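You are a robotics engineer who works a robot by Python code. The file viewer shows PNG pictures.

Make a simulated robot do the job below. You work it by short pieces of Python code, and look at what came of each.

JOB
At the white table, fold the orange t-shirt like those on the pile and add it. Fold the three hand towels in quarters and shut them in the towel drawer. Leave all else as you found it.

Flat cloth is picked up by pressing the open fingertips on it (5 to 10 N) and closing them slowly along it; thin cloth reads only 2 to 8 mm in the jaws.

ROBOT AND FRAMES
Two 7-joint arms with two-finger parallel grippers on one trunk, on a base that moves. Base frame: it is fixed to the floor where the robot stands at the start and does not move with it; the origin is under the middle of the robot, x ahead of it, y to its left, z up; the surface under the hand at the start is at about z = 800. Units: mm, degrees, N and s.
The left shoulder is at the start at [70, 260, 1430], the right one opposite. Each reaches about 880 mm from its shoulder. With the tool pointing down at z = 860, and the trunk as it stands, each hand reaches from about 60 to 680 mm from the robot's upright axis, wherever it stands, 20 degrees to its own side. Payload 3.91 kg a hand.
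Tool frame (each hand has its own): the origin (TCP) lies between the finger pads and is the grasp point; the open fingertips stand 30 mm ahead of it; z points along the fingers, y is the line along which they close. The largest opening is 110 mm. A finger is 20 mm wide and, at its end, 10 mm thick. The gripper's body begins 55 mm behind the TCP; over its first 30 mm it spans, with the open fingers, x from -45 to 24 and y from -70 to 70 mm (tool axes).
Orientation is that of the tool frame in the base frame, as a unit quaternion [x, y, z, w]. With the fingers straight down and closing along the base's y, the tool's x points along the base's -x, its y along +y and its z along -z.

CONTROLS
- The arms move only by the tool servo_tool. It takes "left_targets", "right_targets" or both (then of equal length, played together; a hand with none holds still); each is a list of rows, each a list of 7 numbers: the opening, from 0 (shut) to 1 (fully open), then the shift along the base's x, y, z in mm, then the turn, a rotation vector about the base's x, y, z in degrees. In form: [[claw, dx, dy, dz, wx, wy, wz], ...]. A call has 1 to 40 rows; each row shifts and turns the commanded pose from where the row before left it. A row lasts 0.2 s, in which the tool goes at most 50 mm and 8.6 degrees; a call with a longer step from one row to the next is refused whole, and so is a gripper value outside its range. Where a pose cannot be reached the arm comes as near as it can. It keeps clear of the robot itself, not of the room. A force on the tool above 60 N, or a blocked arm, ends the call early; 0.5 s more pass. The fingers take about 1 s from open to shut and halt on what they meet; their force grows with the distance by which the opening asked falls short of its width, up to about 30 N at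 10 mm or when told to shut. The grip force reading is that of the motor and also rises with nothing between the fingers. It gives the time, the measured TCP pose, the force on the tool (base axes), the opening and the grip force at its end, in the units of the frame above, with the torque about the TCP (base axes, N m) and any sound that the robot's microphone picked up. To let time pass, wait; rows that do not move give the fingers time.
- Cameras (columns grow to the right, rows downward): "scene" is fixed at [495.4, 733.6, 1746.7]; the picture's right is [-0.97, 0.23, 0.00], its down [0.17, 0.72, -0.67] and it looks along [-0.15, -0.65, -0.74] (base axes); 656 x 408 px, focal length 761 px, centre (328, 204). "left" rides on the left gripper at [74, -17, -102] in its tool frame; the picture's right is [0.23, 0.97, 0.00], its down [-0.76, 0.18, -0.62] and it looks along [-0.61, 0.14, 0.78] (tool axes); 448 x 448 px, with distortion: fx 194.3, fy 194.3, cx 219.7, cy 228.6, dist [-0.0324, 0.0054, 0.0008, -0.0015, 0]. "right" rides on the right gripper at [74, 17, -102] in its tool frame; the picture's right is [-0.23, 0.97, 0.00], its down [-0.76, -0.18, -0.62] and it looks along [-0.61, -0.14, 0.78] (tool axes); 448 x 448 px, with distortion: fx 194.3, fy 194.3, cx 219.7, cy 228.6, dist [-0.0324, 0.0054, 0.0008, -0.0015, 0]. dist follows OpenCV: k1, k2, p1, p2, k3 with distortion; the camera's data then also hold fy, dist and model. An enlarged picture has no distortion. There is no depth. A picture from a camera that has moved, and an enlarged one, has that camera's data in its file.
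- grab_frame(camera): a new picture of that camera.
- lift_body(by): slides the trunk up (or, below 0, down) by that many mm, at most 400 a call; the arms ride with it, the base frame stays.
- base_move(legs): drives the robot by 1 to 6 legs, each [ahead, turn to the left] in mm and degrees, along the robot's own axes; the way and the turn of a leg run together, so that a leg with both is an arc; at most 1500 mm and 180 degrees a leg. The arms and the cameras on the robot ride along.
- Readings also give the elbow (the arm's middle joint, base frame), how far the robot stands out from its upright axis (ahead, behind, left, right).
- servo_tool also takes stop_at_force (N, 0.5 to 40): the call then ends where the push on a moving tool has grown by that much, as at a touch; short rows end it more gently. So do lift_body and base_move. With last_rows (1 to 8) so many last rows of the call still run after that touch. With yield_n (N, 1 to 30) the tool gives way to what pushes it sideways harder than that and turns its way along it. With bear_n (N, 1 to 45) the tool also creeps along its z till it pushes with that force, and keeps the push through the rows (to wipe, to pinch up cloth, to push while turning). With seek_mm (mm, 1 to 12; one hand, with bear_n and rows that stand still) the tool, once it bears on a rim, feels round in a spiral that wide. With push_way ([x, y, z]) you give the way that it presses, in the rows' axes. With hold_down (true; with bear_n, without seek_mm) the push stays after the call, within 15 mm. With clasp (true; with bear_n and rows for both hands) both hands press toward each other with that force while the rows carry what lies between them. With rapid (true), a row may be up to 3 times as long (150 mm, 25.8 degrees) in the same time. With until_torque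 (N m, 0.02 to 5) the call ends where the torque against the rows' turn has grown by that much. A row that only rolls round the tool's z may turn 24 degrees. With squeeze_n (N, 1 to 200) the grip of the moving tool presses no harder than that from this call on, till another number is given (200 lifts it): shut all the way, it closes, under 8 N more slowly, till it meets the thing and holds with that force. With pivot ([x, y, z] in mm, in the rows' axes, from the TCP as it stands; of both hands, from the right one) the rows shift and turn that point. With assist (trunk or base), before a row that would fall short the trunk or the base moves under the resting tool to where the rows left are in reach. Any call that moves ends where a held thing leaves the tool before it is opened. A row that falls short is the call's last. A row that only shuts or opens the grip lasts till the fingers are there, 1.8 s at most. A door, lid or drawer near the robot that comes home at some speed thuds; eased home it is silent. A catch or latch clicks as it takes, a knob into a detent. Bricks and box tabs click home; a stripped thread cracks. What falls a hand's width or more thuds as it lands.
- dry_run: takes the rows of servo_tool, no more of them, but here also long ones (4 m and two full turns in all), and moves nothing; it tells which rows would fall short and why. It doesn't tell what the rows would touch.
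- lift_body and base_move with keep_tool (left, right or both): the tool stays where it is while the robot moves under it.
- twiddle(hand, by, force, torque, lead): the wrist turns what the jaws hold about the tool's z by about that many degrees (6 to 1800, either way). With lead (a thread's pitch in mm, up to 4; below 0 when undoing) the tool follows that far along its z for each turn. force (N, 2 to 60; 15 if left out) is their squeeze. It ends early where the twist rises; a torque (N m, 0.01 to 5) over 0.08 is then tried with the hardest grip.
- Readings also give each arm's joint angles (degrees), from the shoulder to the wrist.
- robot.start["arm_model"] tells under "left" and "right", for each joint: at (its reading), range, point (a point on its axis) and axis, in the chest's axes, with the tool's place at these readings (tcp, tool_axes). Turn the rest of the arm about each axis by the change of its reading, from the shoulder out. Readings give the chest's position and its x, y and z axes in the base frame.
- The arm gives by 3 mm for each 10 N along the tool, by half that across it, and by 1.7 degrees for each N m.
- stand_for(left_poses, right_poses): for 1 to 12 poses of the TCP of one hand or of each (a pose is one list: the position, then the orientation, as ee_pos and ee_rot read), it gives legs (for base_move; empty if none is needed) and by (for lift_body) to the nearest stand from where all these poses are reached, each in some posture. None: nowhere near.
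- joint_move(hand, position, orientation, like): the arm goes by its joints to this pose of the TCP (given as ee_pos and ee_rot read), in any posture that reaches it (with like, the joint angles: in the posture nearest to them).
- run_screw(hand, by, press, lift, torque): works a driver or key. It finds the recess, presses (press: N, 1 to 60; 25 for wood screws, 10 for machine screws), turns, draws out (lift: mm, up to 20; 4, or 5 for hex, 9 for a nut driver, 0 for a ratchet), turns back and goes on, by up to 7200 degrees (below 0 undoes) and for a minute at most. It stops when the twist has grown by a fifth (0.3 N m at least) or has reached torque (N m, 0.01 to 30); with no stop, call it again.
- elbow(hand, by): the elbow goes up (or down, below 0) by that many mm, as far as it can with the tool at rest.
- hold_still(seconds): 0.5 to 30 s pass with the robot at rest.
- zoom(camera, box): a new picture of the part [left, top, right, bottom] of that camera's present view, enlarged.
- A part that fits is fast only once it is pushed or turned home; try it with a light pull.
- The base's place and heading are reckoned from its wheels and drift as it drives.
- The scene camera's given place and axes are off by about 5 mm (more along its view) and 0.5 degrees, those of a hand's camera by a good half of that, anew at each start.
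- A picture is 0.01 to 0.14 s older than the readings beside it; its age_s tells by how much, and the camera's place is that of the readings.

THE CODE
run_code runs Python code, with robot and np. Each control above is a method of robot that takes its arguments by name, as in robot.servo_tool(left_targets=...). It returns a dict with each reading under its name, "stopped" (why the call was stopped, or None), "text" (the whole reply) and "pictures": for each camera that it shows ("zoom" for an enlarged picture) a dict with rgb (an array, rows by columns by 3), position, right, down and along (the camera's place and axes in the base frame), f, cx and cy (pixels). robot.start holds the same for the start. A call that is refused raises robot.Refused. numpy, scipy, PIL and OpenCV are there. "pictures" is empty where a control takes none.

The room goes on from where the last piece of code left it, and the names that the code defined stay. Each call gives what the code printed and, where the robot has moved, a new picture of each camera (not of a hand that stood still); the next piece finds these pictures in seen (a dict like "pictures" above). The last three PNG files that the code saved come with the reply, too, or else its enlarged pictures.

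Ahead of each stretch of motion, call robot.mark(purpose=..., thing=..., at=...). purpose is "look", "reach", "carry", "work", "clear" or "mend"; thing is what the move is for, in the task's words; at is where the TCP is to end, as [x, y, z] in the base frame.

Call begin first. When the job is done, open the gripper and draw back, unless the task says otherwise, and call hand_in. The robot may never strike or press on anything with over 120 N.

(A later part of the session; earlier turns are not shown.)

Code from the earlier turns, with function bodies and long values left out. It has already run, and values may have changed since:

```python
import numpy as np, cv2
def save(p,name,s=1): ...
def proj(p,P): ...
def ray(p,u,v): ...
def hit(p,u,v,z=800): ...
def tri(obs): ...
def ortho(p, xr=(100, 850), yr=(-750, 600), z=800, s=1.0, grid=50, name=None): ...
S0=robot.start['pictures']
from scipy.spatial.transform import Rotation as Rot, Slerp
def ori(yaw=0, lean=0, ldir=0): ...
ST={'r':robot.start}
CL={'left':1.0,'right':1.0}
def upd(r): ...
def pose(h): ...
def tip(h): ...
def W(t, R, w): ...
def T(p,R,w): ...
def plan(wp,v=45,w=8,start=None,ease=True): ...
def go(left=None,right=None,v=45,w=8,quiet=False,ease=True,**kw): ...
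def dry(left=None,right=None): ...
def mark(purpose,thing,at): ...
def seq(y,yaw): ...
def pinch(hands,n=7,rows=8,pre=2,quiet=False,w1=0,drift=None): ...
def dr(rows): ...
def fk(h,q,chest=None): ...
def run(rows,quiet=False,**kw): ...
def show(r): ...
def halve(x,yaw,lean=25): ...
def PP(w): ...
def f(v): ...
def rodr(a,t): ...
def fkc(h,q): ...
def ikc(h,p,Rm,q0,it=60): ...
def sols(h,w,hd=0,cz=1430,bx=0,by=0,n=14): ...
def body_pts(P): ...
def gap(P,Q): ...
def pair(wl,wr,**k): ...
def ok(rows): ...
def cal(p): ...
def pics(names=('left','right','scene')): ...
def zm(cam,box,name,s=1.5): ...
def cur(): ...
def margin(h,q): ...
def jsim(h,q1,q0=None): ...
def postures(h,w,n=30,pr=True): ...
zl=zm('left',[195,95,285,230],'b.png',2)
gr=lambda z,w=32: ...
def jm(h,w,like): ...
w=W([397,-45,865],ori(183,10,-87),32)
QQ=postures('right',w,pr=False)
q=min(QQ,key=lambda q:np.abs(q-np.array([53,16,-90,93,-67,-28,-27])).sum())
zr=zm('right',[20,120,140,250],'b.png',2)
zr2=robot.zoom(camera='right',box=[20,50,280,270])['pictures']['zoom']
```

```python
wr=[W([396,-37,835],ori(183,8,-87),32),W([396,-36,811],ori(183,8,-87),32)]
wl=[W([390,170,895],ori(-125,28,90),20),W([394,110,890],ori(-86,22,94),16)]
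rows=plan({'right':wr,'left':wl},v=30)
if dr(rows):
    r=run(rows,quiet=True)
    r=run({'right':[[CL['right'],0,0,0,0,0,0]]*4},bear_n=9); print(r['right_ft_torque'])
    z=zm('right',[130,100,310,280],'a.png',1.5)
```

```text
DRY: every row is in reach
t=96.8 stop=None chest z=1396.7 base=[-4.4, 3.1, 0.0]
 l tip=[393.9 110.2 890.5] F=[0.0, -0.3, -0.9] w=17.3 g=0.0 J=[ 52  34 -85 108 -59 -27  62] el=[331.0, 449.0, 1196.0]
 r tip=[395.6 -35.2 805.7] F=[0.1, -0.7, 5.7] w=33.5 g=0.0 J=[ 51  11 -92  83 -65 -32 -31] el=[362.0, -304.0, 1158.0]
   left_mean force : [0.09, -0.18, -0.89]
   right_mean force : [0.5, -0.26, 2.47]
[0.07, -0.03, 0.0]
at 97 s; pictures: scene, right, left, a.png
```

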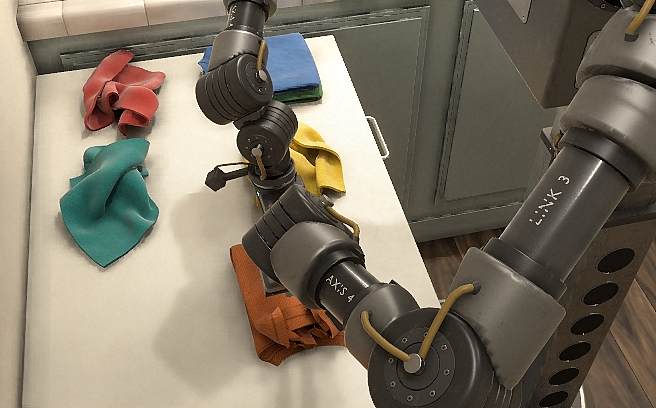

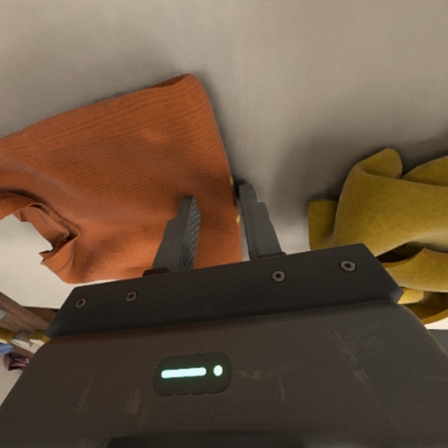

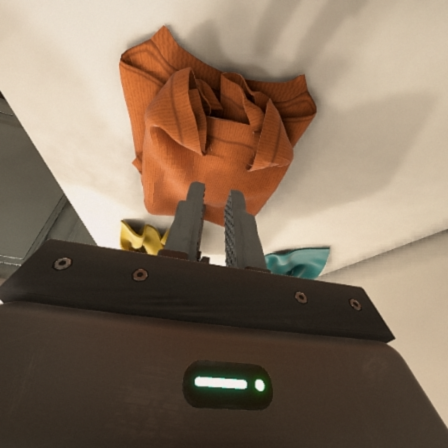

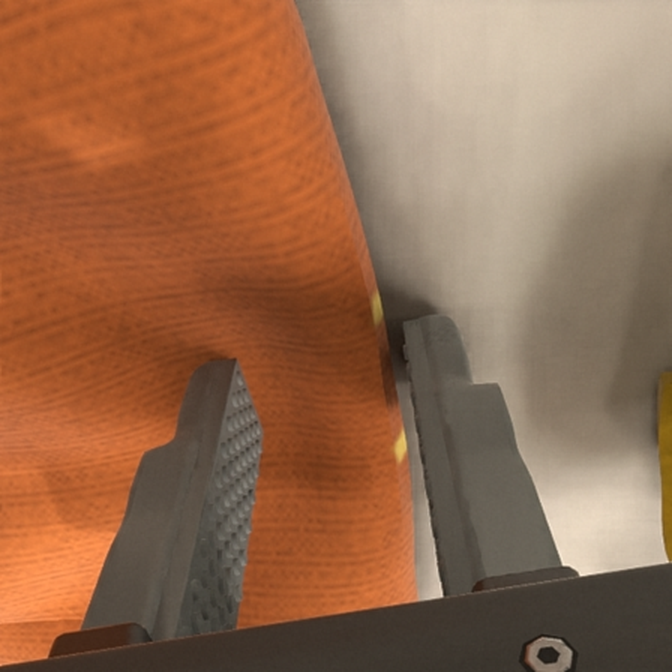

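```python
zl=zm('left',[110,10,330,230],'b.png',2)
ortho(zl,xr=(270,500),yr=(0,220),s=3,z=825,grid=25,name='a.png');
for a,b in [((678,565),(380,592)),((232,440),(578,642)),((490,368),(560,580))]:
    print(tri([(zr,a[0]/2,a[1]/2),(zl,b[0]/2,b[1]/2)]))
```

```text
(array([377.9,  95. , 824.1]), [2.2, 2.2])
(array([420.2, 122.2, 854.8]), [2.2, 2.2])
(array([417.5, 110.9, 821.3]), [0.8, 0.8])
at 98 s; pictures: b.png, a.png
```

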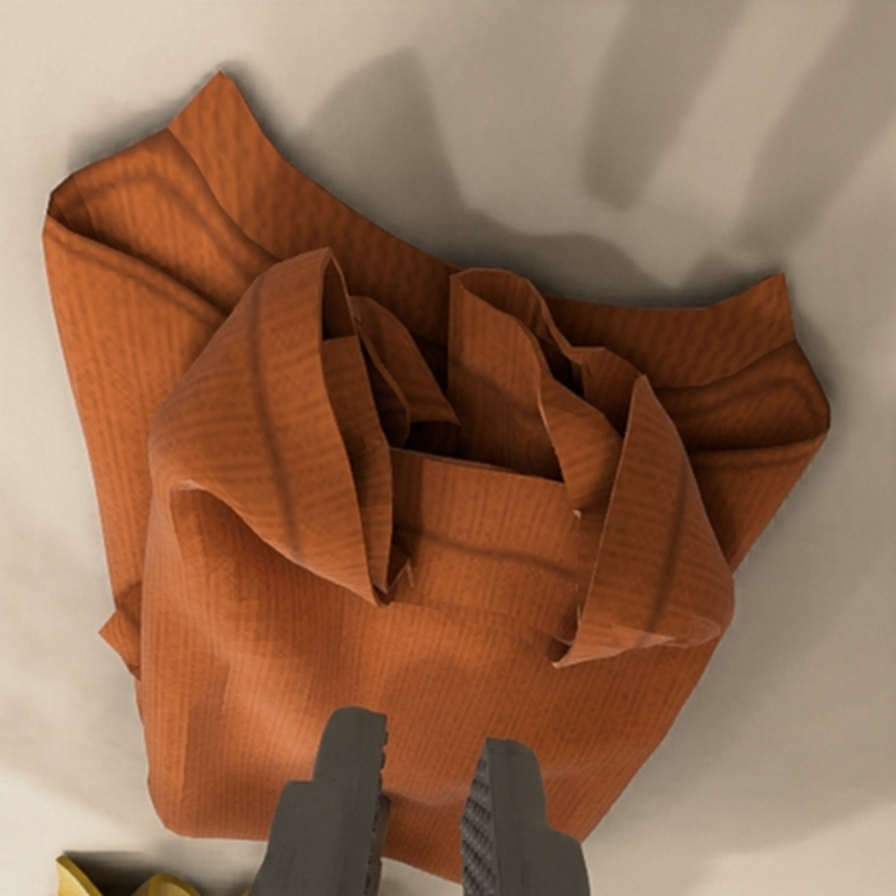

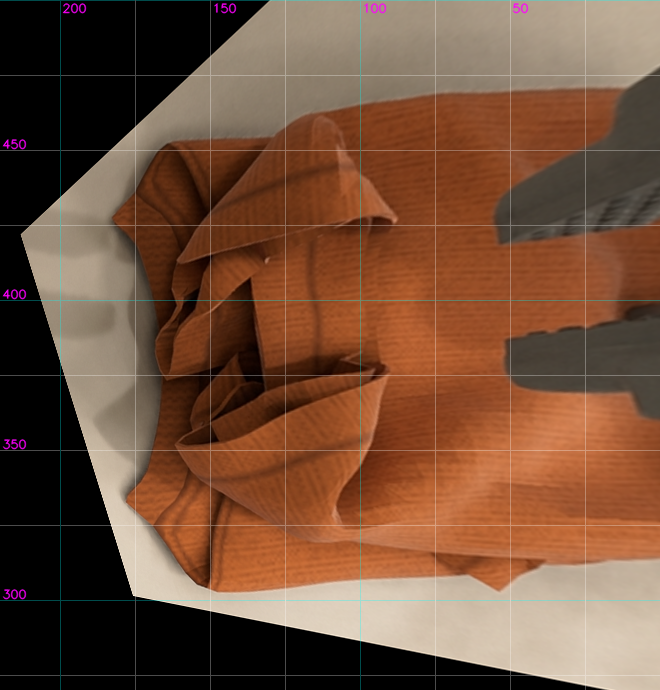

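```python
o=ori(-86,22,94)
wl=[W([397,78,840],o,18),W([397,76,816],o,18),W([395,110,816],o,30),W([392,140,816],o,64),W([389,172,817],o,92),W([387,195,830],o,92),W([385,205,880],o,92)]
rows=plan({'left':wl},v=[30,20,12,10,10,15,30])
if dr(rows):
    mark('mend','orange t-shirt',[389,185,845])
    r=run(rows)
    zl=zm('left',[90,40,350,280],'b.png',2)
    zr=zm('right',[0,50,260,310],'a.png',1.6)
```

```text
DRY: every row is in reach
t=101.4 stop=None chest z=1396.1 base=[-4.4, 3.1, 0.0]
 l tip=[385.1 205.  879.8] F=[-0.2, 0.0, -1.1] w=92.3 g=0.1 J=[ 50  48 -87 110 -52 -20  50] el=[284.0, 521.0, 1222.0]
 r tip=[395.7 -35.1 805.6] F=[0.1, -0.8, 5.7] w=33.5 g=0.1 J=[ 51  11 -92  83 -65 -32 -31] el=[362.0, -304.0, 1157.0]
at 101 s; pictures: scene, left, b.png, a.png
```

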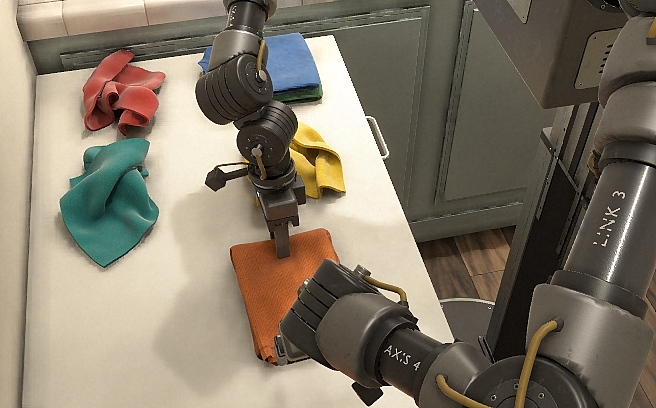

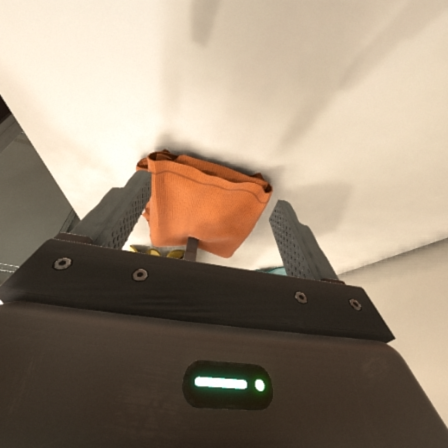

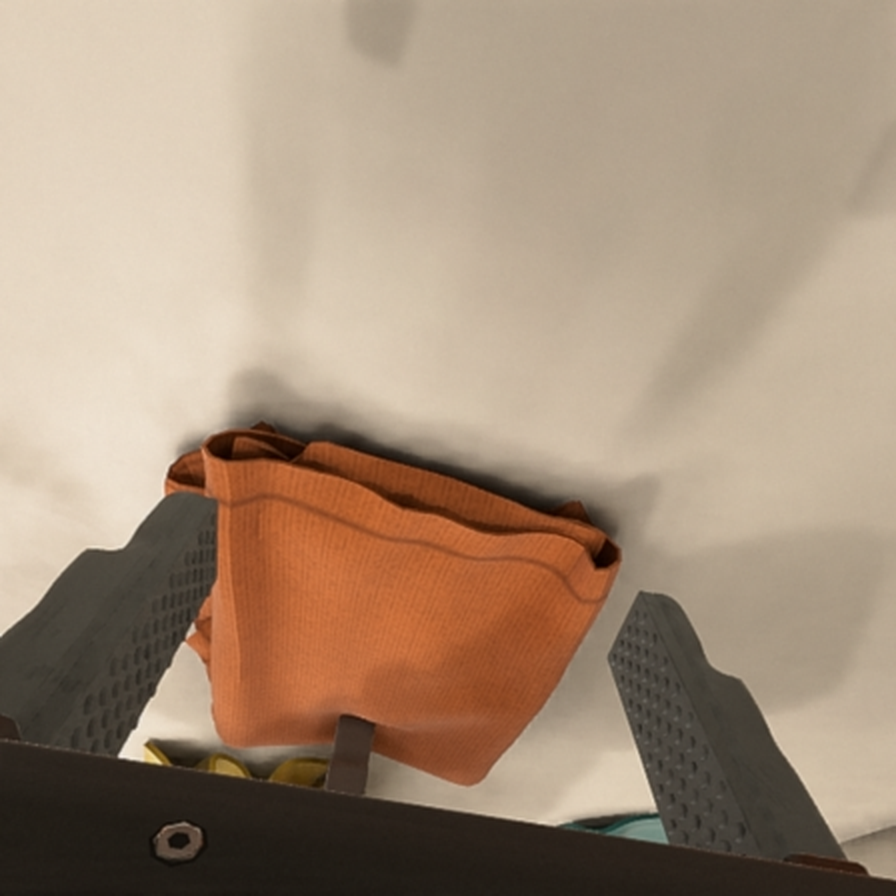

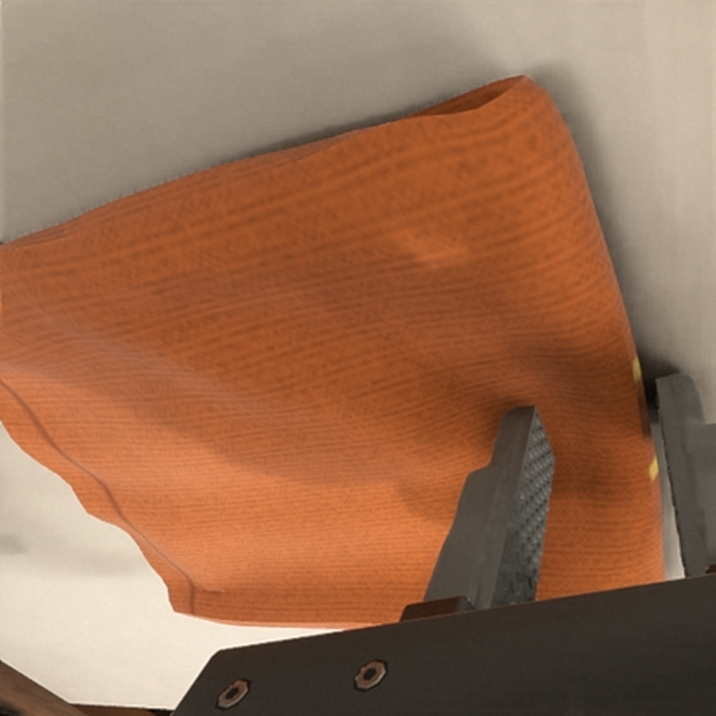

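```python
mark('reach','orange t-shirt',[396,-28,838])
r=pinch(['right'],n=9,pre=1,rows=8,drift={'right':[0,11,0]})
z=zm('right',[130,60,310,280],'a.png',1.5)
z0=cal(S0['scene'])
zp=zm('scene',[190,25,340,125],'b.png',1.5)
for u,v,zz in [(198.5,63,838),(207,94,838),(213,102,836),(319,84,832),(322,97,808),(221,113,802),(302,33,836),(208,46,836)]: print((u,v),hit(z0,u,v,zz))
```

```text
t=103.6 stop=None chest z=1396.1 base=[-4.4, 3.1, 0.0]
 l tip=[384.5 204.9 879.7] F=[-0.2, -0.1, -0.8] w=92.3 g=0.1 J=[ 50  48 -87 110 -52 -20  51] el=[284.0, 521.0, 1222.0]
 r tip=[395.4 -24.1 806.7] F=[0.1, -2.4, 8.7] w=8.5 g=12.4 J=[ 51  10 -92  82 -65 -33 -31] el=[363.0, -294.0, 1157.0]
(198.5, 63) [ 469.7 -497.2  838. ]
(207, 94) [ 464.9 -399.2  838. ]
(213, 102) [ 456.9 -376.1  836. ]
(319, 84) [ 253.4 -388.3  832. ]
(322, 97) [ 250.  -377.9  808. ]
(221, 113) [ 444.7 -382.1  802. ]
(302, 33) [ 252.3 -552.4  836. ]
(208, 46) [ 444.8 -551.3  836. ]
at 104 s; pictures: scene, right, a.png, b.png
```

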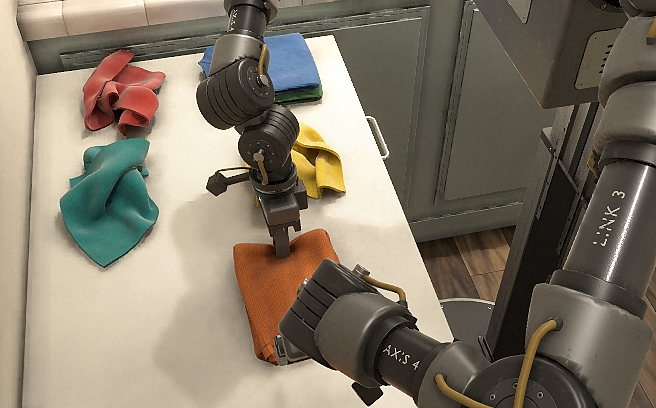

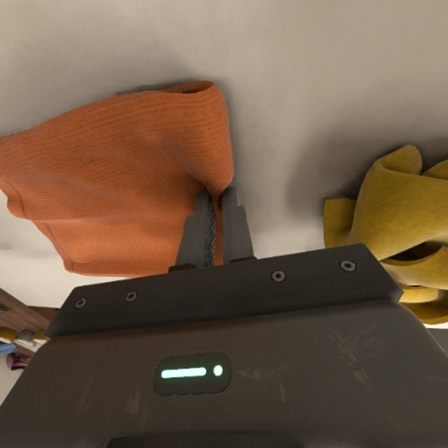

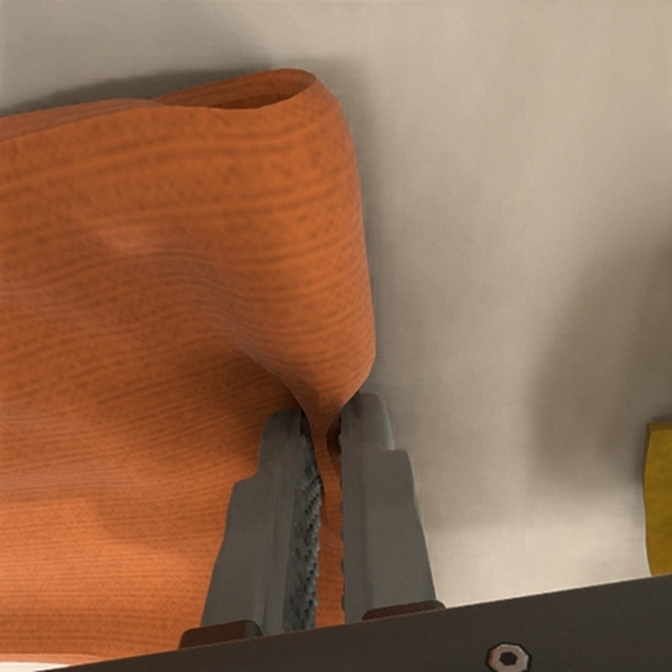

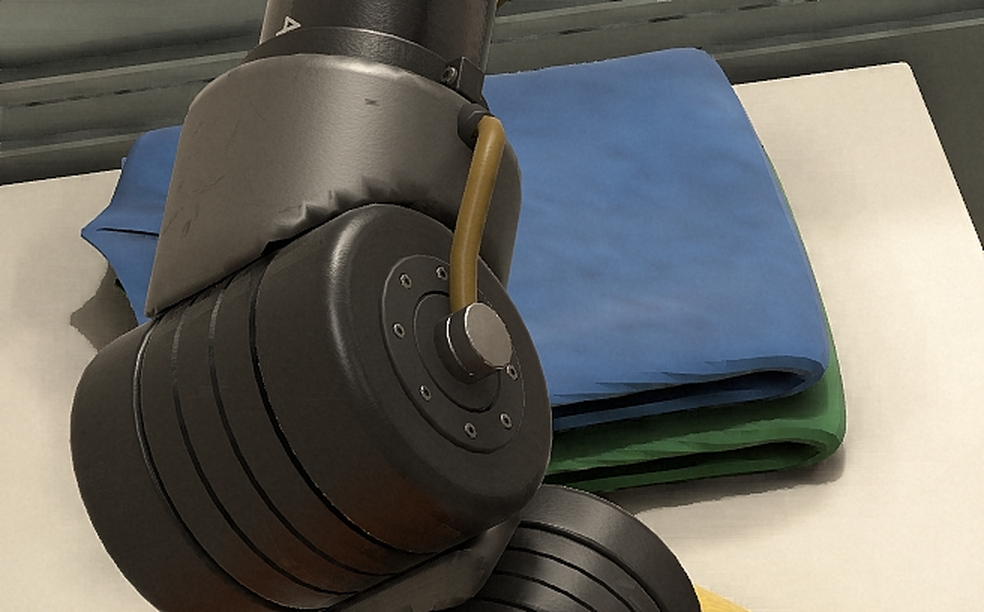

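```python
wr=[W([398,-26,880],ori(183,8,-87),0),W([410,-50,1020],ori(183,8,-87),0),W([440,-140,1095],ori(205,8,-100),0)]
wr2=[W([470,-340,1100],ori(250,8,-150),0),W([478,-472,1075],ori(270,8,180),0)]
wr3=[W([470,-472,1030],ori(270,10,180),0),W([400,-472,965],ori(270,20,180),0),W([330,-472,900],ori(270,32,180),0),W([272,-472,852],ori(270,40,180),0)]
print(ok(plan({'right':wr+wr2+wr3},v=35)))
rows=plan({'right':wr},v=30)
if dr(rows):
    mark('carry','orange t-shirt',[253,-472,875])
    r=run(rows)
    z=zm('left',[100,150,360,290],'a.png',1.5); z=zm('scene',[150,40,400,300],'b.png',1.5)
```

```text
right hand would fall short: row 27, 28, 29, 30 (row 27: joint 3, 7 at its end (1 is at the shoulder); short by 24.0 mm and 3.0 degrees; another posture of the arm reaches the last pose; with assist the robot looks for a place from which the rows are in reach)
DRY: every row is in reach
t=106.7 stop=None chest z=1396.8 base=[-4.4, 3.1, 0.0]
 l tip=[385.  205.2 879.5] F=[-0.2, -0.1, -1.0] w=92.3 g=0.1 J=[ 50  48 -87 110 -52 -20  50] el=[284.0, 521.0, 1222.0]
 r tip=[ 439.4 -139.3 1092.4] F=[0.0, 0.5, -0.5] w=6.8 g=6.9 J=[  98   27 -104  122  -70   -1  -21] el=[418.0, -408.0, 1437.0]
at 107 s; pictures: scene, right, a.png, b.png
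```

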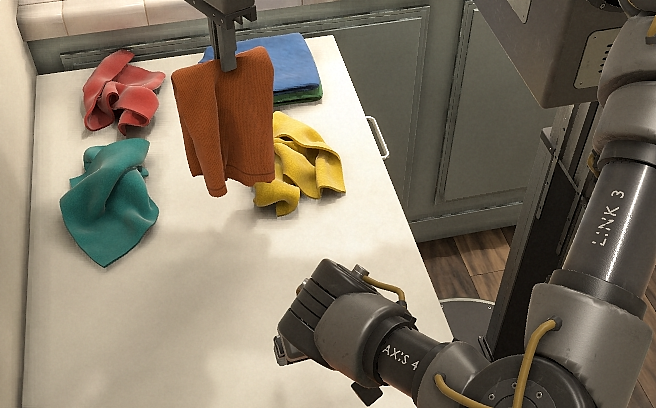

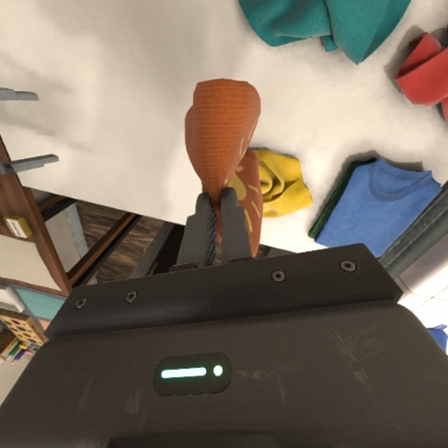

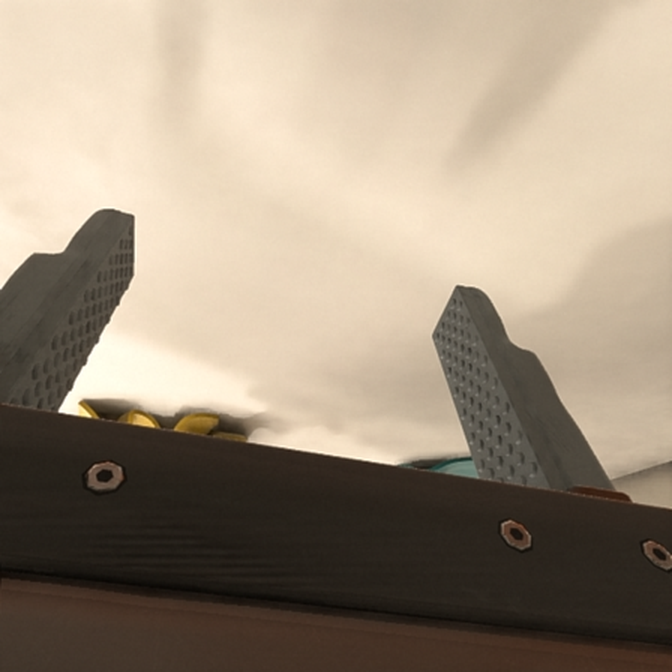

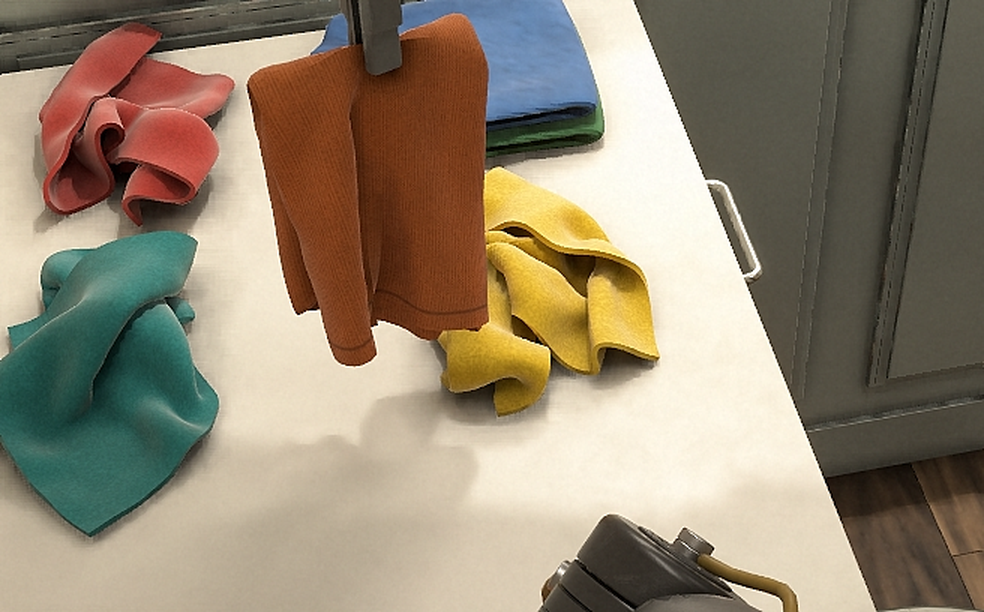

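```python
zr=zm('right',[300,140,448,270],'a.png',2)
zr2=zm('right',[160,60,300,270],'b.png',1.6)
ortho(zr,xr=(200,520),yr=(-620,-330),s=2.5,z=830,grid=25,name='c.png');
```

```text
at 110 s; pictures: a.png, b.png, c.png
```

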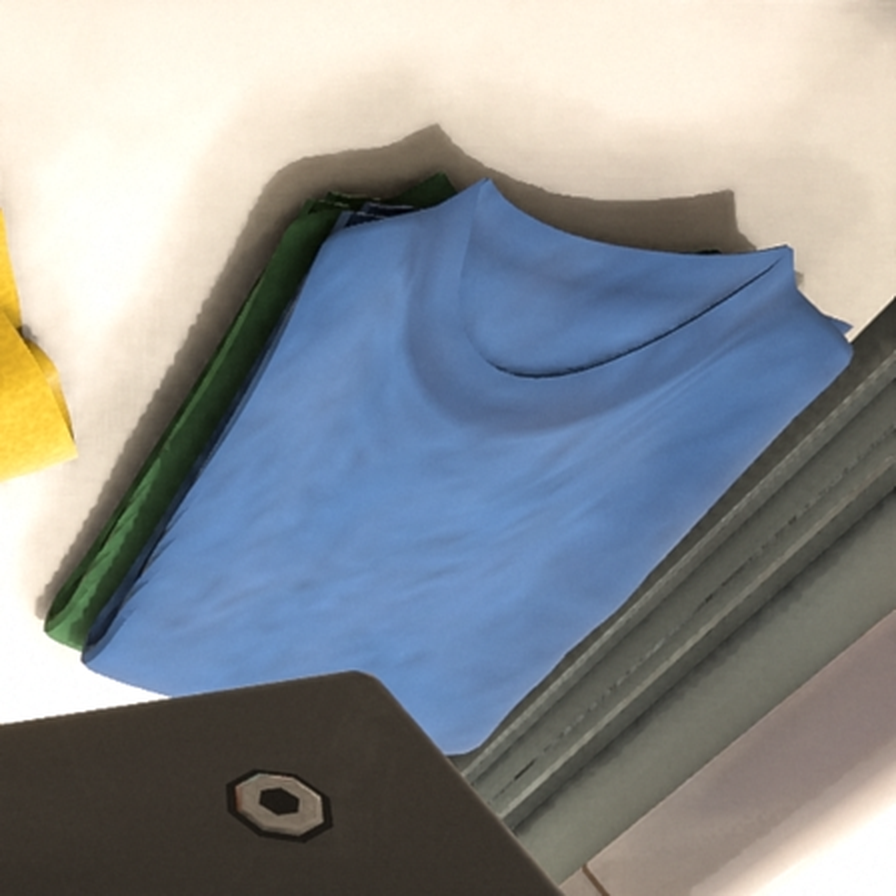

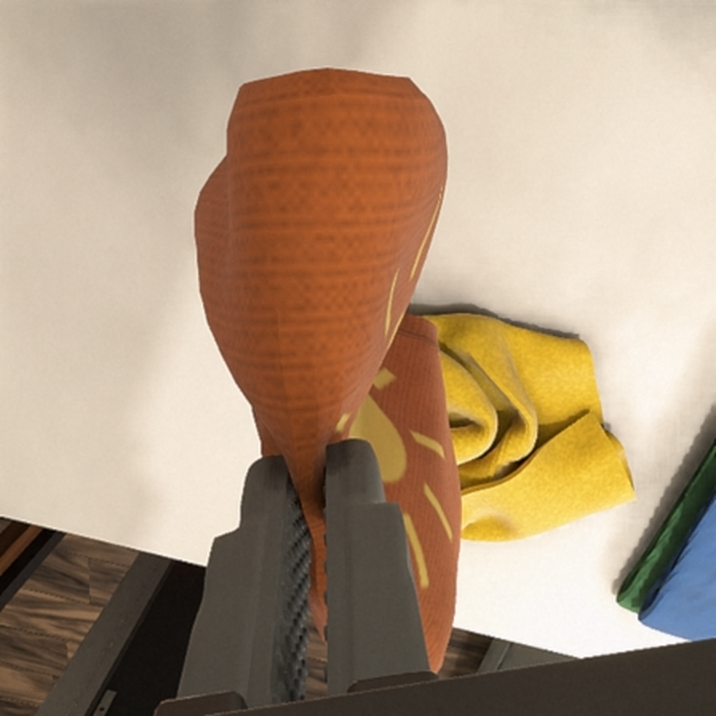

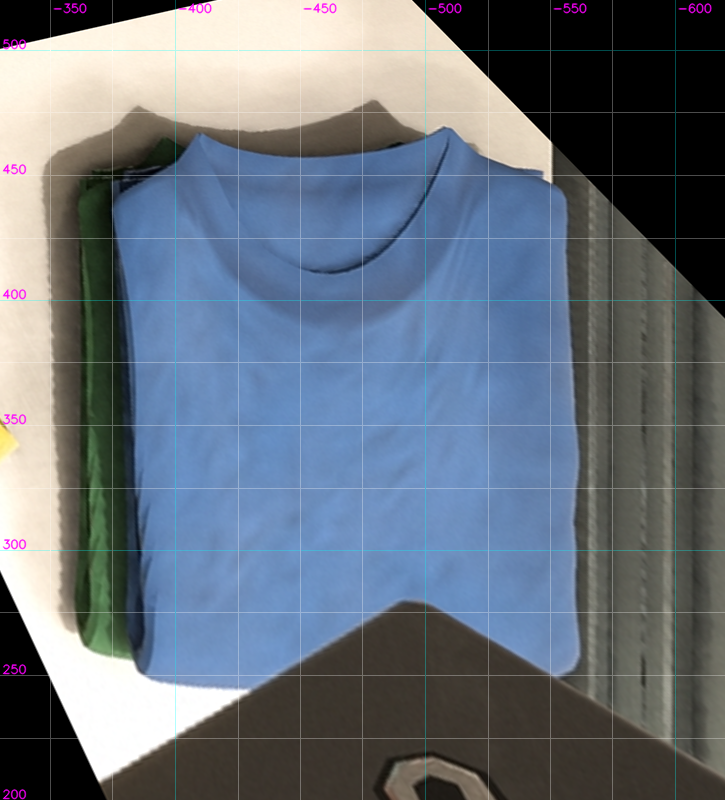

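```python
for l in (20,35):
    print(l); postures('right',W([272,-468,852],ori(270,l,180),0),n=20)
def layp(l,ld=180):
    return [W([470,-340,1100],ori(250,8,-150),0),W([478,-468,1075],ori(270,4,180),0),W([474,-468,1032],ori(270,6,180),0),W([402,-468,968],ori(270,l*.45,180),0),W([332,-468,903],ori(270,l*.75,180),0),W([268,-468,852],ori(270,l,180),0)]
for l in (10,20,25,30,35):
    print(l,ok(plan({'right':layp(l)+[W([235,-468,880],ori(270,l,180),25)]},v=35))[:160])
```

```text
20
0 [-37.  65. -10. 117. -25. -38. 170.] marg 2 el [  -5. -601. 1247.] dq 191 minz 852 mid [ 403. -108.  968.]
1 [-27.  23.  35. 114. -77. -49. 150.] marg 7 el [ -61. -424. 1081.] dq 172 minz 852 mid [ 479.  -22. 1085.]
2 [  -4.   -4.   41.  113.   82. -103.  -31.] marg -1 el [  65. -252. 1017.] dq 152 minz 852 mid [ 671.  -83. 1455.]
3 [  -0.  -10.   50.  115.   66. -100.  -26.] marg -7 el [  89. -218. 1020.] dq 154 minz 852 mid [ 657.  -72. 1496.]
4 [  8. -17.  67. 116.  37. -98. -15.] marg -14 el [ 133. -177. 1032.] dq 171 minz 852 mid [ 636.  -68. 1556.]
5 [ 28. -19. 105. 117. -26. -97.  12.] marg -8 el [ 236. -165. 1069.] dq 209 minz 852 mid [ 614. -126. 1636.]
6 [  44.   -6.  136.  113.  -80. -102.   32.] marg 4 el [ 315. -243. 1107.] dq 240 minz 852 mid [ 620. -250. 1652.]
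7 [  67.   21.  143.  114.   77.  -49. -149.] marg 4 el [ 379. -416. 1240.] dq 247 minz 852 mid [ 282. -543. 1875.]
35
0 [  34.   75. -127.  114.   45.  -33.  162.] marg 10 el [ 124. -618. 1283.] dq 184 minz 850 mid [ 404. -150.  937.]
1 [ -6.  77. -76. 114.  33. -31. 158.] marg 14 el [  64. -621. 1279.] dq 179 minz 849 mid [ 397. -114.  949.]
2 [-22.  75. -57. 114.  28. -30. 156.] marg 16 el [  40. -618. 1275.] dq 177 minz 849 mid [ 397. -101.  956.]
3 [-34.  71. -39. 115.  22. -30. 153.] marg 19 el [  12. -612. 1268.] dq 175 minz 850 mid [399. -89. 964.]
4 [-40.  68. -29. 115.  17. -29. 152.] marg 20 el [  -9. -606. 1261.] dq 173 minz 851 mid [401. -79. 972.]
5 [-48.  56.  -7. 115.   1. -29. 145.] marg 18 el [ -71. -571. 1230.] dq 166 minz 852 mid [ 410.  -44. 1002.]
6 [-48.  42.   9. 115. -16. -29. 139.] marg 18 el [-117. -516. 1188.] dq 160 minz 852 mid [ 422.   -8. 1040.]
7 [-26.   4.  54. 112. -70. -39. 119.] marg 7 el [ -76. -313. 1050.] dq 158 minz 853 mid [ 501.   36. 1189.]
8 [  12.  -12.   75.  111.   81. -109.  -65.] marg -8 el [ 157. -211. 1031.] dq 179 minz 852 mid [ 675. -201. 1586.]
9 [  19.  -14.   86.  112.   65. -106.  -60.] marg -6 el [ 196. -197. 1044.] dq 190 minz 852 mid [ 653. -213. 1637.]
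10 every row is in reach
20 right hand would fall short: row 20, 21 (row 20: joint 3, 7 at its end (1 is at the shoulder); short by 25.0 mm and 1.0 degrees; another posture of the arm reac
25 right hand would fall short: row 19, 20, 21 (row 19: joint 3, 7 at its end (1 is at the shoulder); short by 29.0 mm and 2.0 degrees; another posture of the arm 
30 right hand would fall short: row 19, 20, 21 (row 19: joint 3, 7 at its end (1 is at the shoulder); short by 28.0 mm and 3.0 degrees; another posture of the arm 
35 right hand would fall short: row 18, 19, 20, 21 (row 18: joint 3, 7 at its end (1 is at the shoulder); short by 13.0 mm and 2.0 degrees; another posture of the
at 110 s; pictures: scene
```

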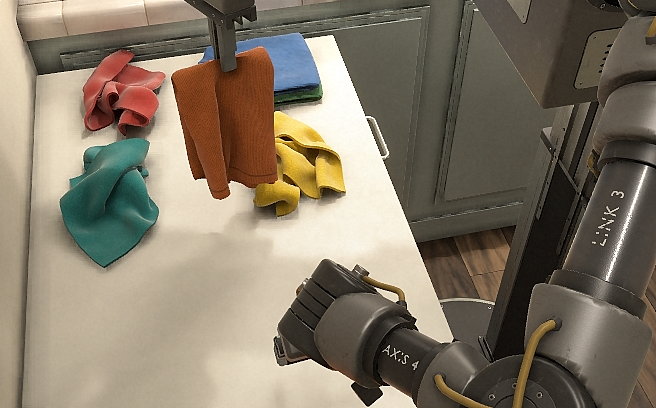

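```python
def layp(l0,l,y0=250):
    return [W([465,-340,1100],ori(y0,l0*.6+4,-160),0),W([472,-468,1075],ori(270,l0,180),0),W([468,-468,1032],ori(270,l0,180),0),W([400,-468,968],ori(270,l0+(l-l0)*.4,180),0),W([332,-468,903],ori(270,l0+(l-l0)*.7,180),0),W([268,-468,852],ori(270,l,180),0)]
for l0,l in ((15,30),(25,35),(35,35),(35,42),(42,42),(15,15)):
  for y0 in (230,260):
    print(l0,l,y0,ok(plan({'right':layp(l0,l,y0)+[W([235,-468,880],ori(270,l,180),25)]},v=35))[:160])
```

```text
15 30 230 right hand would fall short: row 19, 20, 21, 22 (row 19: joint 3, 7 at its end (1 is at the shoulder); short by 5.0 mm and 1.0 degrees; another posture of the a
15 30 260 right hand would fall short: row 19, 20, 21, 22 (row 19: joint 3, 7 at its end (1 is at the shoulder); short by 7.0 mm and 1.0 degrees; another posture of the a
25 35 230 right hand would fall short: row 18, 19, 20, 21, 22 (row 18: joint 3, 7 at its end (1 is at the shoulder); short by 22.0 mm and 1.0 degrees; another posture of 
25 35 260 right hand would fall short: row 18, 19, 20, 21, 22 (row 18: joint 3, 7 at its end (1 is at the shoulder); short by 24.0 mm and 1.0 degrees; another posture of 
35 35 230 right hand would fall short: row 17, 18, 19, 20, 21, 22 (row 17: joint 3, 7 at its end (1 is at the shoulder); short by 30.0 mm and 0.0 degrees; another posture
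35 35 260 right hand would fall short: row 17, 18, 19, 20, 21, 22 (row 17: joint 3, 7 at its end (1 is at the shoulder); short by 32.0 mm and 0.0 degrees; another posture
35 42 230 right hand would fall short: row 16, 17, 18, 19, 20, 21, 22 (row 16: joint 7 at its end (1 is at the shoulder); short by 23.0 mm and 1.0 degrees; another postur
35 42 260 right hand would fall short: row 16, 17, 18, 19, 20, 21, 22 (row 16: joint 3, 7 at its end (1 is at the shoulder); short by 21.0 mm and 1.0 degrees; another pos
42 42 230 right hand would fall short: row 15, 16, 17, 18, 19, 20, 21, 22 (row 15: joint 3, 7 at its end (1 is at the shoulder); short by 20.0 mm and 0.0 degrees; another
42 42 260 right hand would fall short: row 15, 16, 17, 18, 19, 20, 21, 22 (row 15: joint 3, 7 at its end (1 is at the shoulder); short by 23.0 mm and 0.0 degrees; another
15 15 230 every row is in reach
15 15 260 every row is in reach
at 110 s; pictures: scene
```

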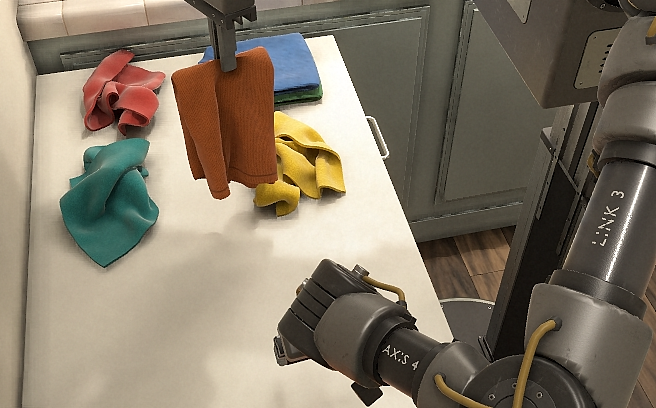

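```python
def track(h,ws,q0,st,n=6,pr=True):
    A=Rot.from_euler('z',st['hd'],degrees=True).as_matrix(); c=np.array([st['bx'],st['by'],st['cz']]); q=np.array(q0,float); out=[]
    for a,b in zip(ws[:-1],ws[1:]):
        sl=Slerp([0,1],Rot.concatenate([a[1],b[1]]))
        for t in np.linspace(0,1,n+1)[1:]:
            q=ikc(h,A.T@(a[0]+(b[0]-a[0])*t-c),A.T@sl(t).as_matrix(),q)
            if q is None: 
                if pr: print('  fail')
                return None
        out.append(q)
        if pr: print('  ',q.round(),'m %.0f'%margin(h,q).min())
    return out
q0=ST['r']['right_joint angles']; p0=(*pose('right'),0)
print('now'); track('right',[p0]+layp(25,40),q0,cur())
postures('right',layp(25,40)[1])
for hd in (-20,-35):
    st=dict(cur(),hd=hd); print(hd)
    for w in (layp(25,40)[1],layp(25,40)[-1]):
        S=sols('right',w,n=12,**st); S.sort(key=lambda s:s[0][2]); print([tuple(s[0].round().astype(int).tolist()) for s in S[::2]])
```

```text
now
   [ 101.   62. -108.  129.  -66.  -15.  -96.] m 15
   [  97.   78. -111.  121.  -58.  -22. -143.] m 23
   [  91.   77. -114.  118.  -49.  -25. -147.] m 25
   [  76.   84. -122.  124.  -16.  -37. -167.] m 5
  fail
0 [ 123.   72. -145.  121.  -46.  -20. -141.] marg 2 el [ 194. -616. 1447.] dq 120 minz 1075 mid [ 498. -320. 1096.]
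1 [ 114.   75. -133.  121.  -51.  -21. -141.] marg 14 el [ 187. -620. 1427.] dq 120 minz 1075 mid [ 497. -312. 1094.]
2 [  93.   78. -105.  121.  -59.  -22. -143.] marg 23 el [ 178. -624. 1394.] dq 122 minz 1075 mid [ 493. -285. 1084.]
3 [  77.   78.  -86.  121.  -64.  -23. -143.] marg 20 el [ 174. -625. 1375.] dq 122 minz 1072 mid [ 489. -263. 1078.]
4 [  66.   78.  -72.  120.  -67.  -23. -144.] marg 17 el [ 172. -624. 1361.] dq 123 minz 1068 mid [ 486. -250. 1074.]
5 [  51.   76.  -53.  120.  -73.  -24. -145.] marg 11 el [ 170. -622. 1339.] dq 124 minz 1064 mid [ 483. -232. 1071.]
6 [  43.   75.  -43.  120.  -76.  -25. -145.] marg 8 el [ 169. -619. 1324.] dq 124 minz 1062 mid [ 482. -223. 1071.]
7 [  97.   -2.  110.  120.   81.  -26. -119.] marg 3 el [ 448. -277. 1433.] dq 214 minz 1075 mid [ 167. -355. 1933.]
-20
[(113, 34, -145, 106, -29, -9, -135), (102, 42, -122, 104, -46, -13, -142), (93, 45, -107, 104, -55, -16, -145), (88, 46, -98, 103, -61, -18, -147), (29, -3, 8, 106, 13, -113, 52)]
[(33, 65, -100, 109, 16, -31, 157), (-12, 52, -28, 109, -13, -31, 140), (-9, 1, 40, 105, -72, -47, 107), (-4, -5, 51, 104, -81, -52, 102)]
-35
[(110, 11, -144, 90, -22, 2, -133), (103, 17, -128, 88, -36, -2, -142), (100, 19, -122, 88, -41, -3, -145), (40, -6, -20, 86, 53, -108, 27), (37, -18, 13, 89, -28, -105, 77)]
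[(34, 50, -81, 102, -9, -30, 153), (8, 40, -36, 101, -30, -34, 136), (-2, 17, 1, 99, -53, -44, 115), (13, -21, 60, 95, -79, -72, 74)]
at 110 s; pictures: none, as the robot has not moved
```

```python
a=[W([465,-340,1100],ori(250,12,-160),0),W([474,-466,1062],ori(270,12,180),0)]
b=[W([470,-468,1032],ori(270,13,180),0),W([402,-468,968],ori(270,14,180),0),W([332,-468,903],ori(270,15,180),0),W([270,-468,850],ori(270,16,180),0),W([255,-468,850],ori(270,16,180),30),W([255,-468,900],ori(270,10,180),30)]
t=ok(plan({'right':a+b},v=35)); print(t)
if t.startswith('every'):
    r=go(right=a,v=32)
    z=zm('scene',[120,0,350,140],'a.png',1.6); z=zm('right',[110,60,330,280],'b.png',1.6)
```

```text
every row is in reach
t=113.2 stop=None chest z=1395.3 base=[-4.4, 3.1, 0.0]
 l tip=[385.1 204.9 879.5] F=[0.0, -0.2, -0.9] w=92.3 g=0.2 J=[ 51  48 -87 110 -52 -20  51] el=[284.0, 521.0, 1222.0]
 r tip=[ 474.7 -466.6 1061.5] F=[-0.3, 0.1, -0.3] w=6.5 g=6.8 J=[ 100   69 -113  111  -67   -9 -140] el=[234.0, -602.0, 1412.0]
at 114 s; pictures: scene, right, a.png, b.png
```

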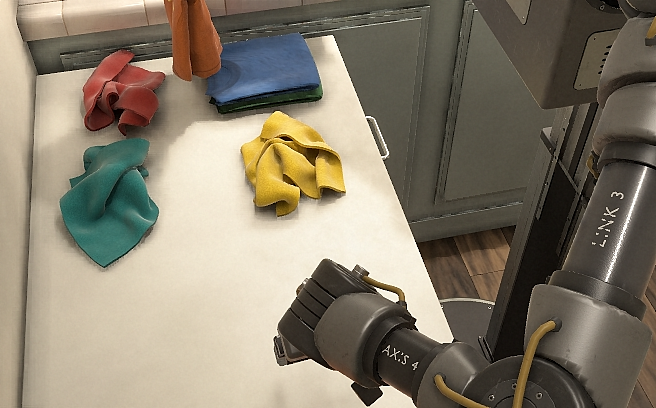

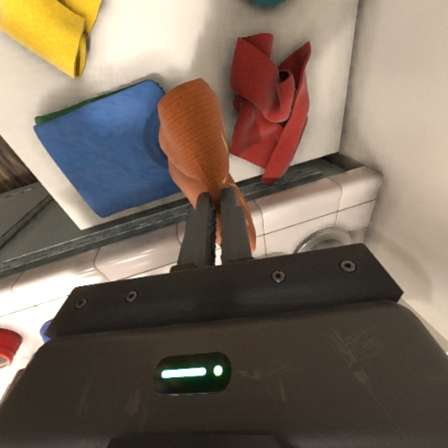

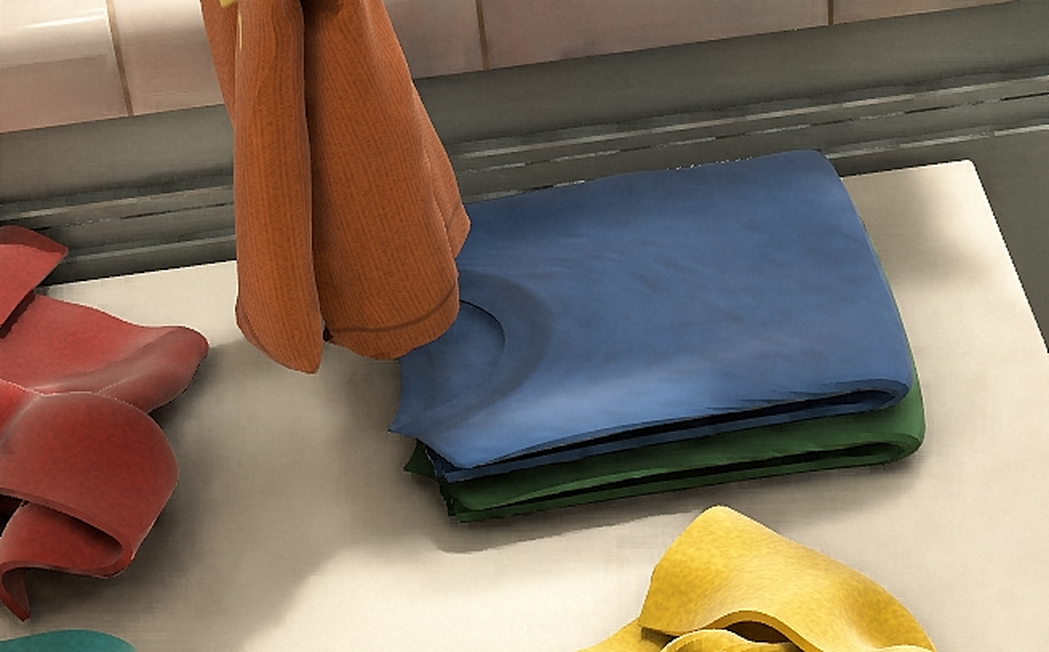

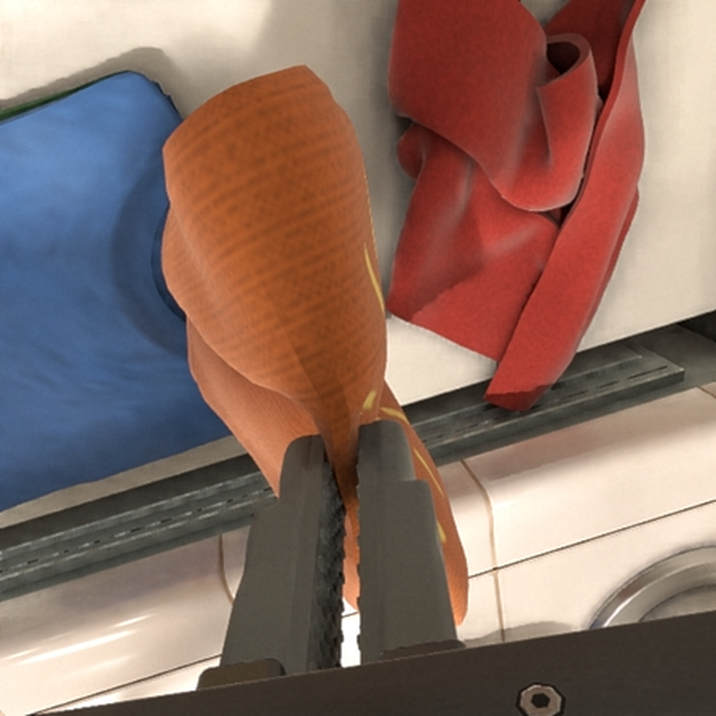

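```python
b=[W([458,-467,1032],ori(270,13,180),0),W([392,-468,970],ori(270,14,180),0),W([326,-468,905],ori(270,15,180),0),W([276,-468,858],ori(270,16,180),0)]
rows=plan({'right':b},v=22)
if dr(rows):
    r=run(rows)
    z=zm('scene',[160,0,360,130],'a.png',1.6)
    ortho(robot.grab_frame(camera='right')['pictures']['right'],xr=(200,520),yr=(-620,-330),s=2.5,z=845,grid=25,name='c.png');
```

```text
DRY: every row is in reach
t=117.9 stop=None chest z=1396.8 base=[-4.4, 3.1, 0.0]
 l tip=[385.  205.  879.4] F=[0.1, -0.3, -0.7] w=92.3 g=0.1 J=[ 50  48 -87 110 -52 -20  50] el=[284.0, 521.0, 1222.0]
 r tip=[ 275.9 -468.4  859.1] F=[0.0, 0.0, 0.5] w=6.5 g=7.5 J=[  55   79 -124  118   -6  -36 -170] el=[139.0, -627.0, 1327.0]
at 119 s; pictures: scene, right, a.png, c.png
```

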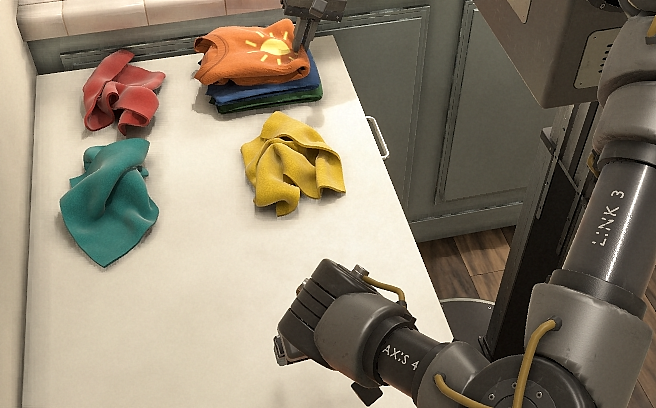

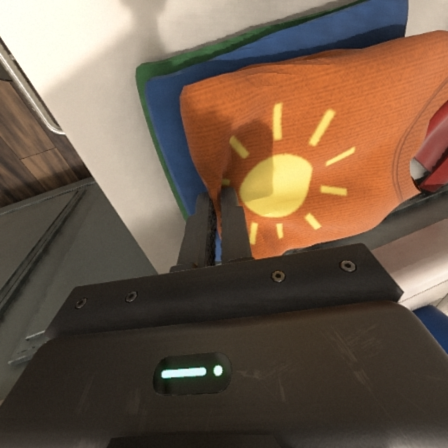

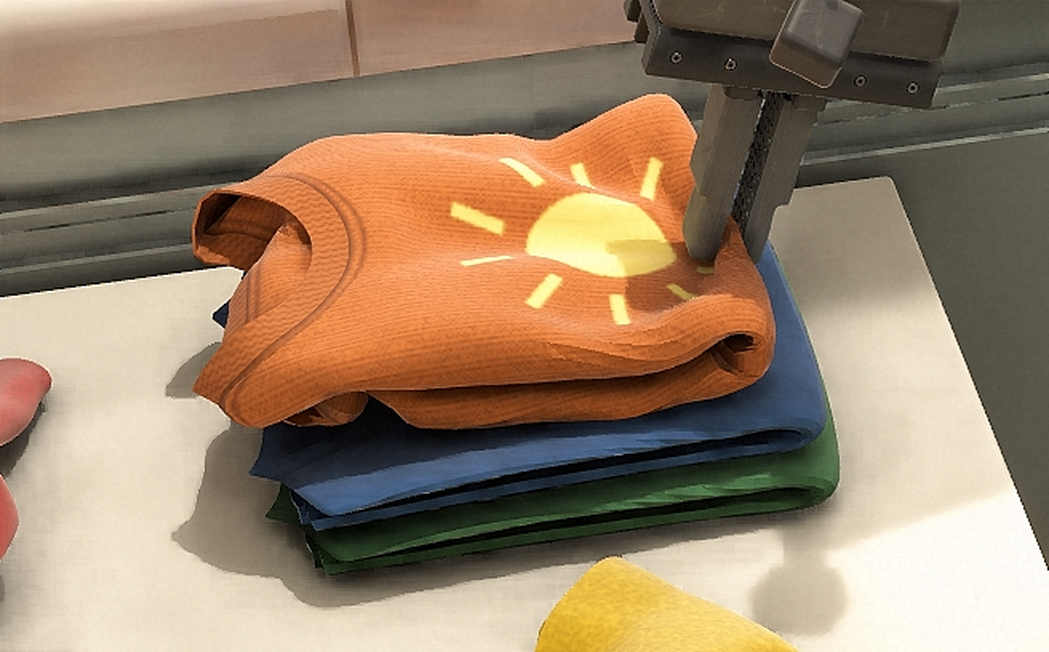

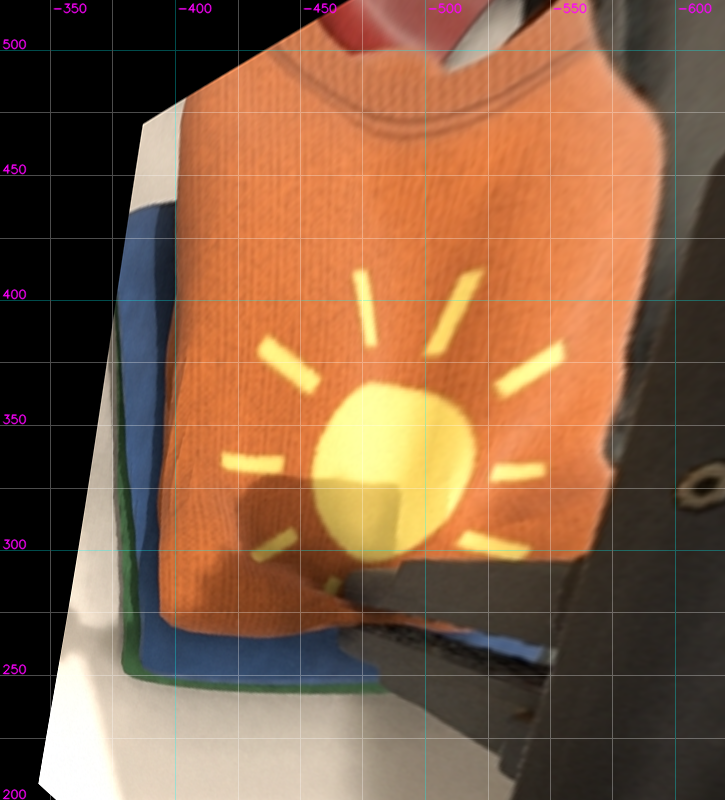

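```python
b=[W([262,-467,853],ori(270,14,180),0)]
c=[W([254,-467,854],ori(270,13,180),26),W([256,-467,875],ori(270,11,180),30),W([290,-465,930],ori(268,6,180),30)]
print(ok(plan({'right':b+c},v=22)))
r=go(right=b,v=10,quiet=True)
mark('clear','orange t-shirt',[290,-465,960])
r=go(right=c,v=25,ease=False)
z=zm('scene',[160,0,360,130],'a.png',1.6)
zr=zm('right',[150,20,448,290],'b.png',2)
```

```text
every row is in reach
t=121.9 stop=None chest z=1396.8 base=[-4.4, 3.1, 0.0]
 l tip=[384.9 204.9 879.6] F=[-0.2, -0.3, -0.7] w=92.3 g=0.1 J=[ 50  48 -87 110 -52 -20  50] el=[284.0, 521.0, 1222.0]
 r tip=[ 289.2 -464.4  927.9] F=[-0.3, 0.2, 0.1] w=30.1 g=0.1 J=[  70   81 -114  124  -48  -29 -145] el=[148.0, -629.0, 1355.0]
at 122 s; pictures: scene, right, a.png, b.png
```

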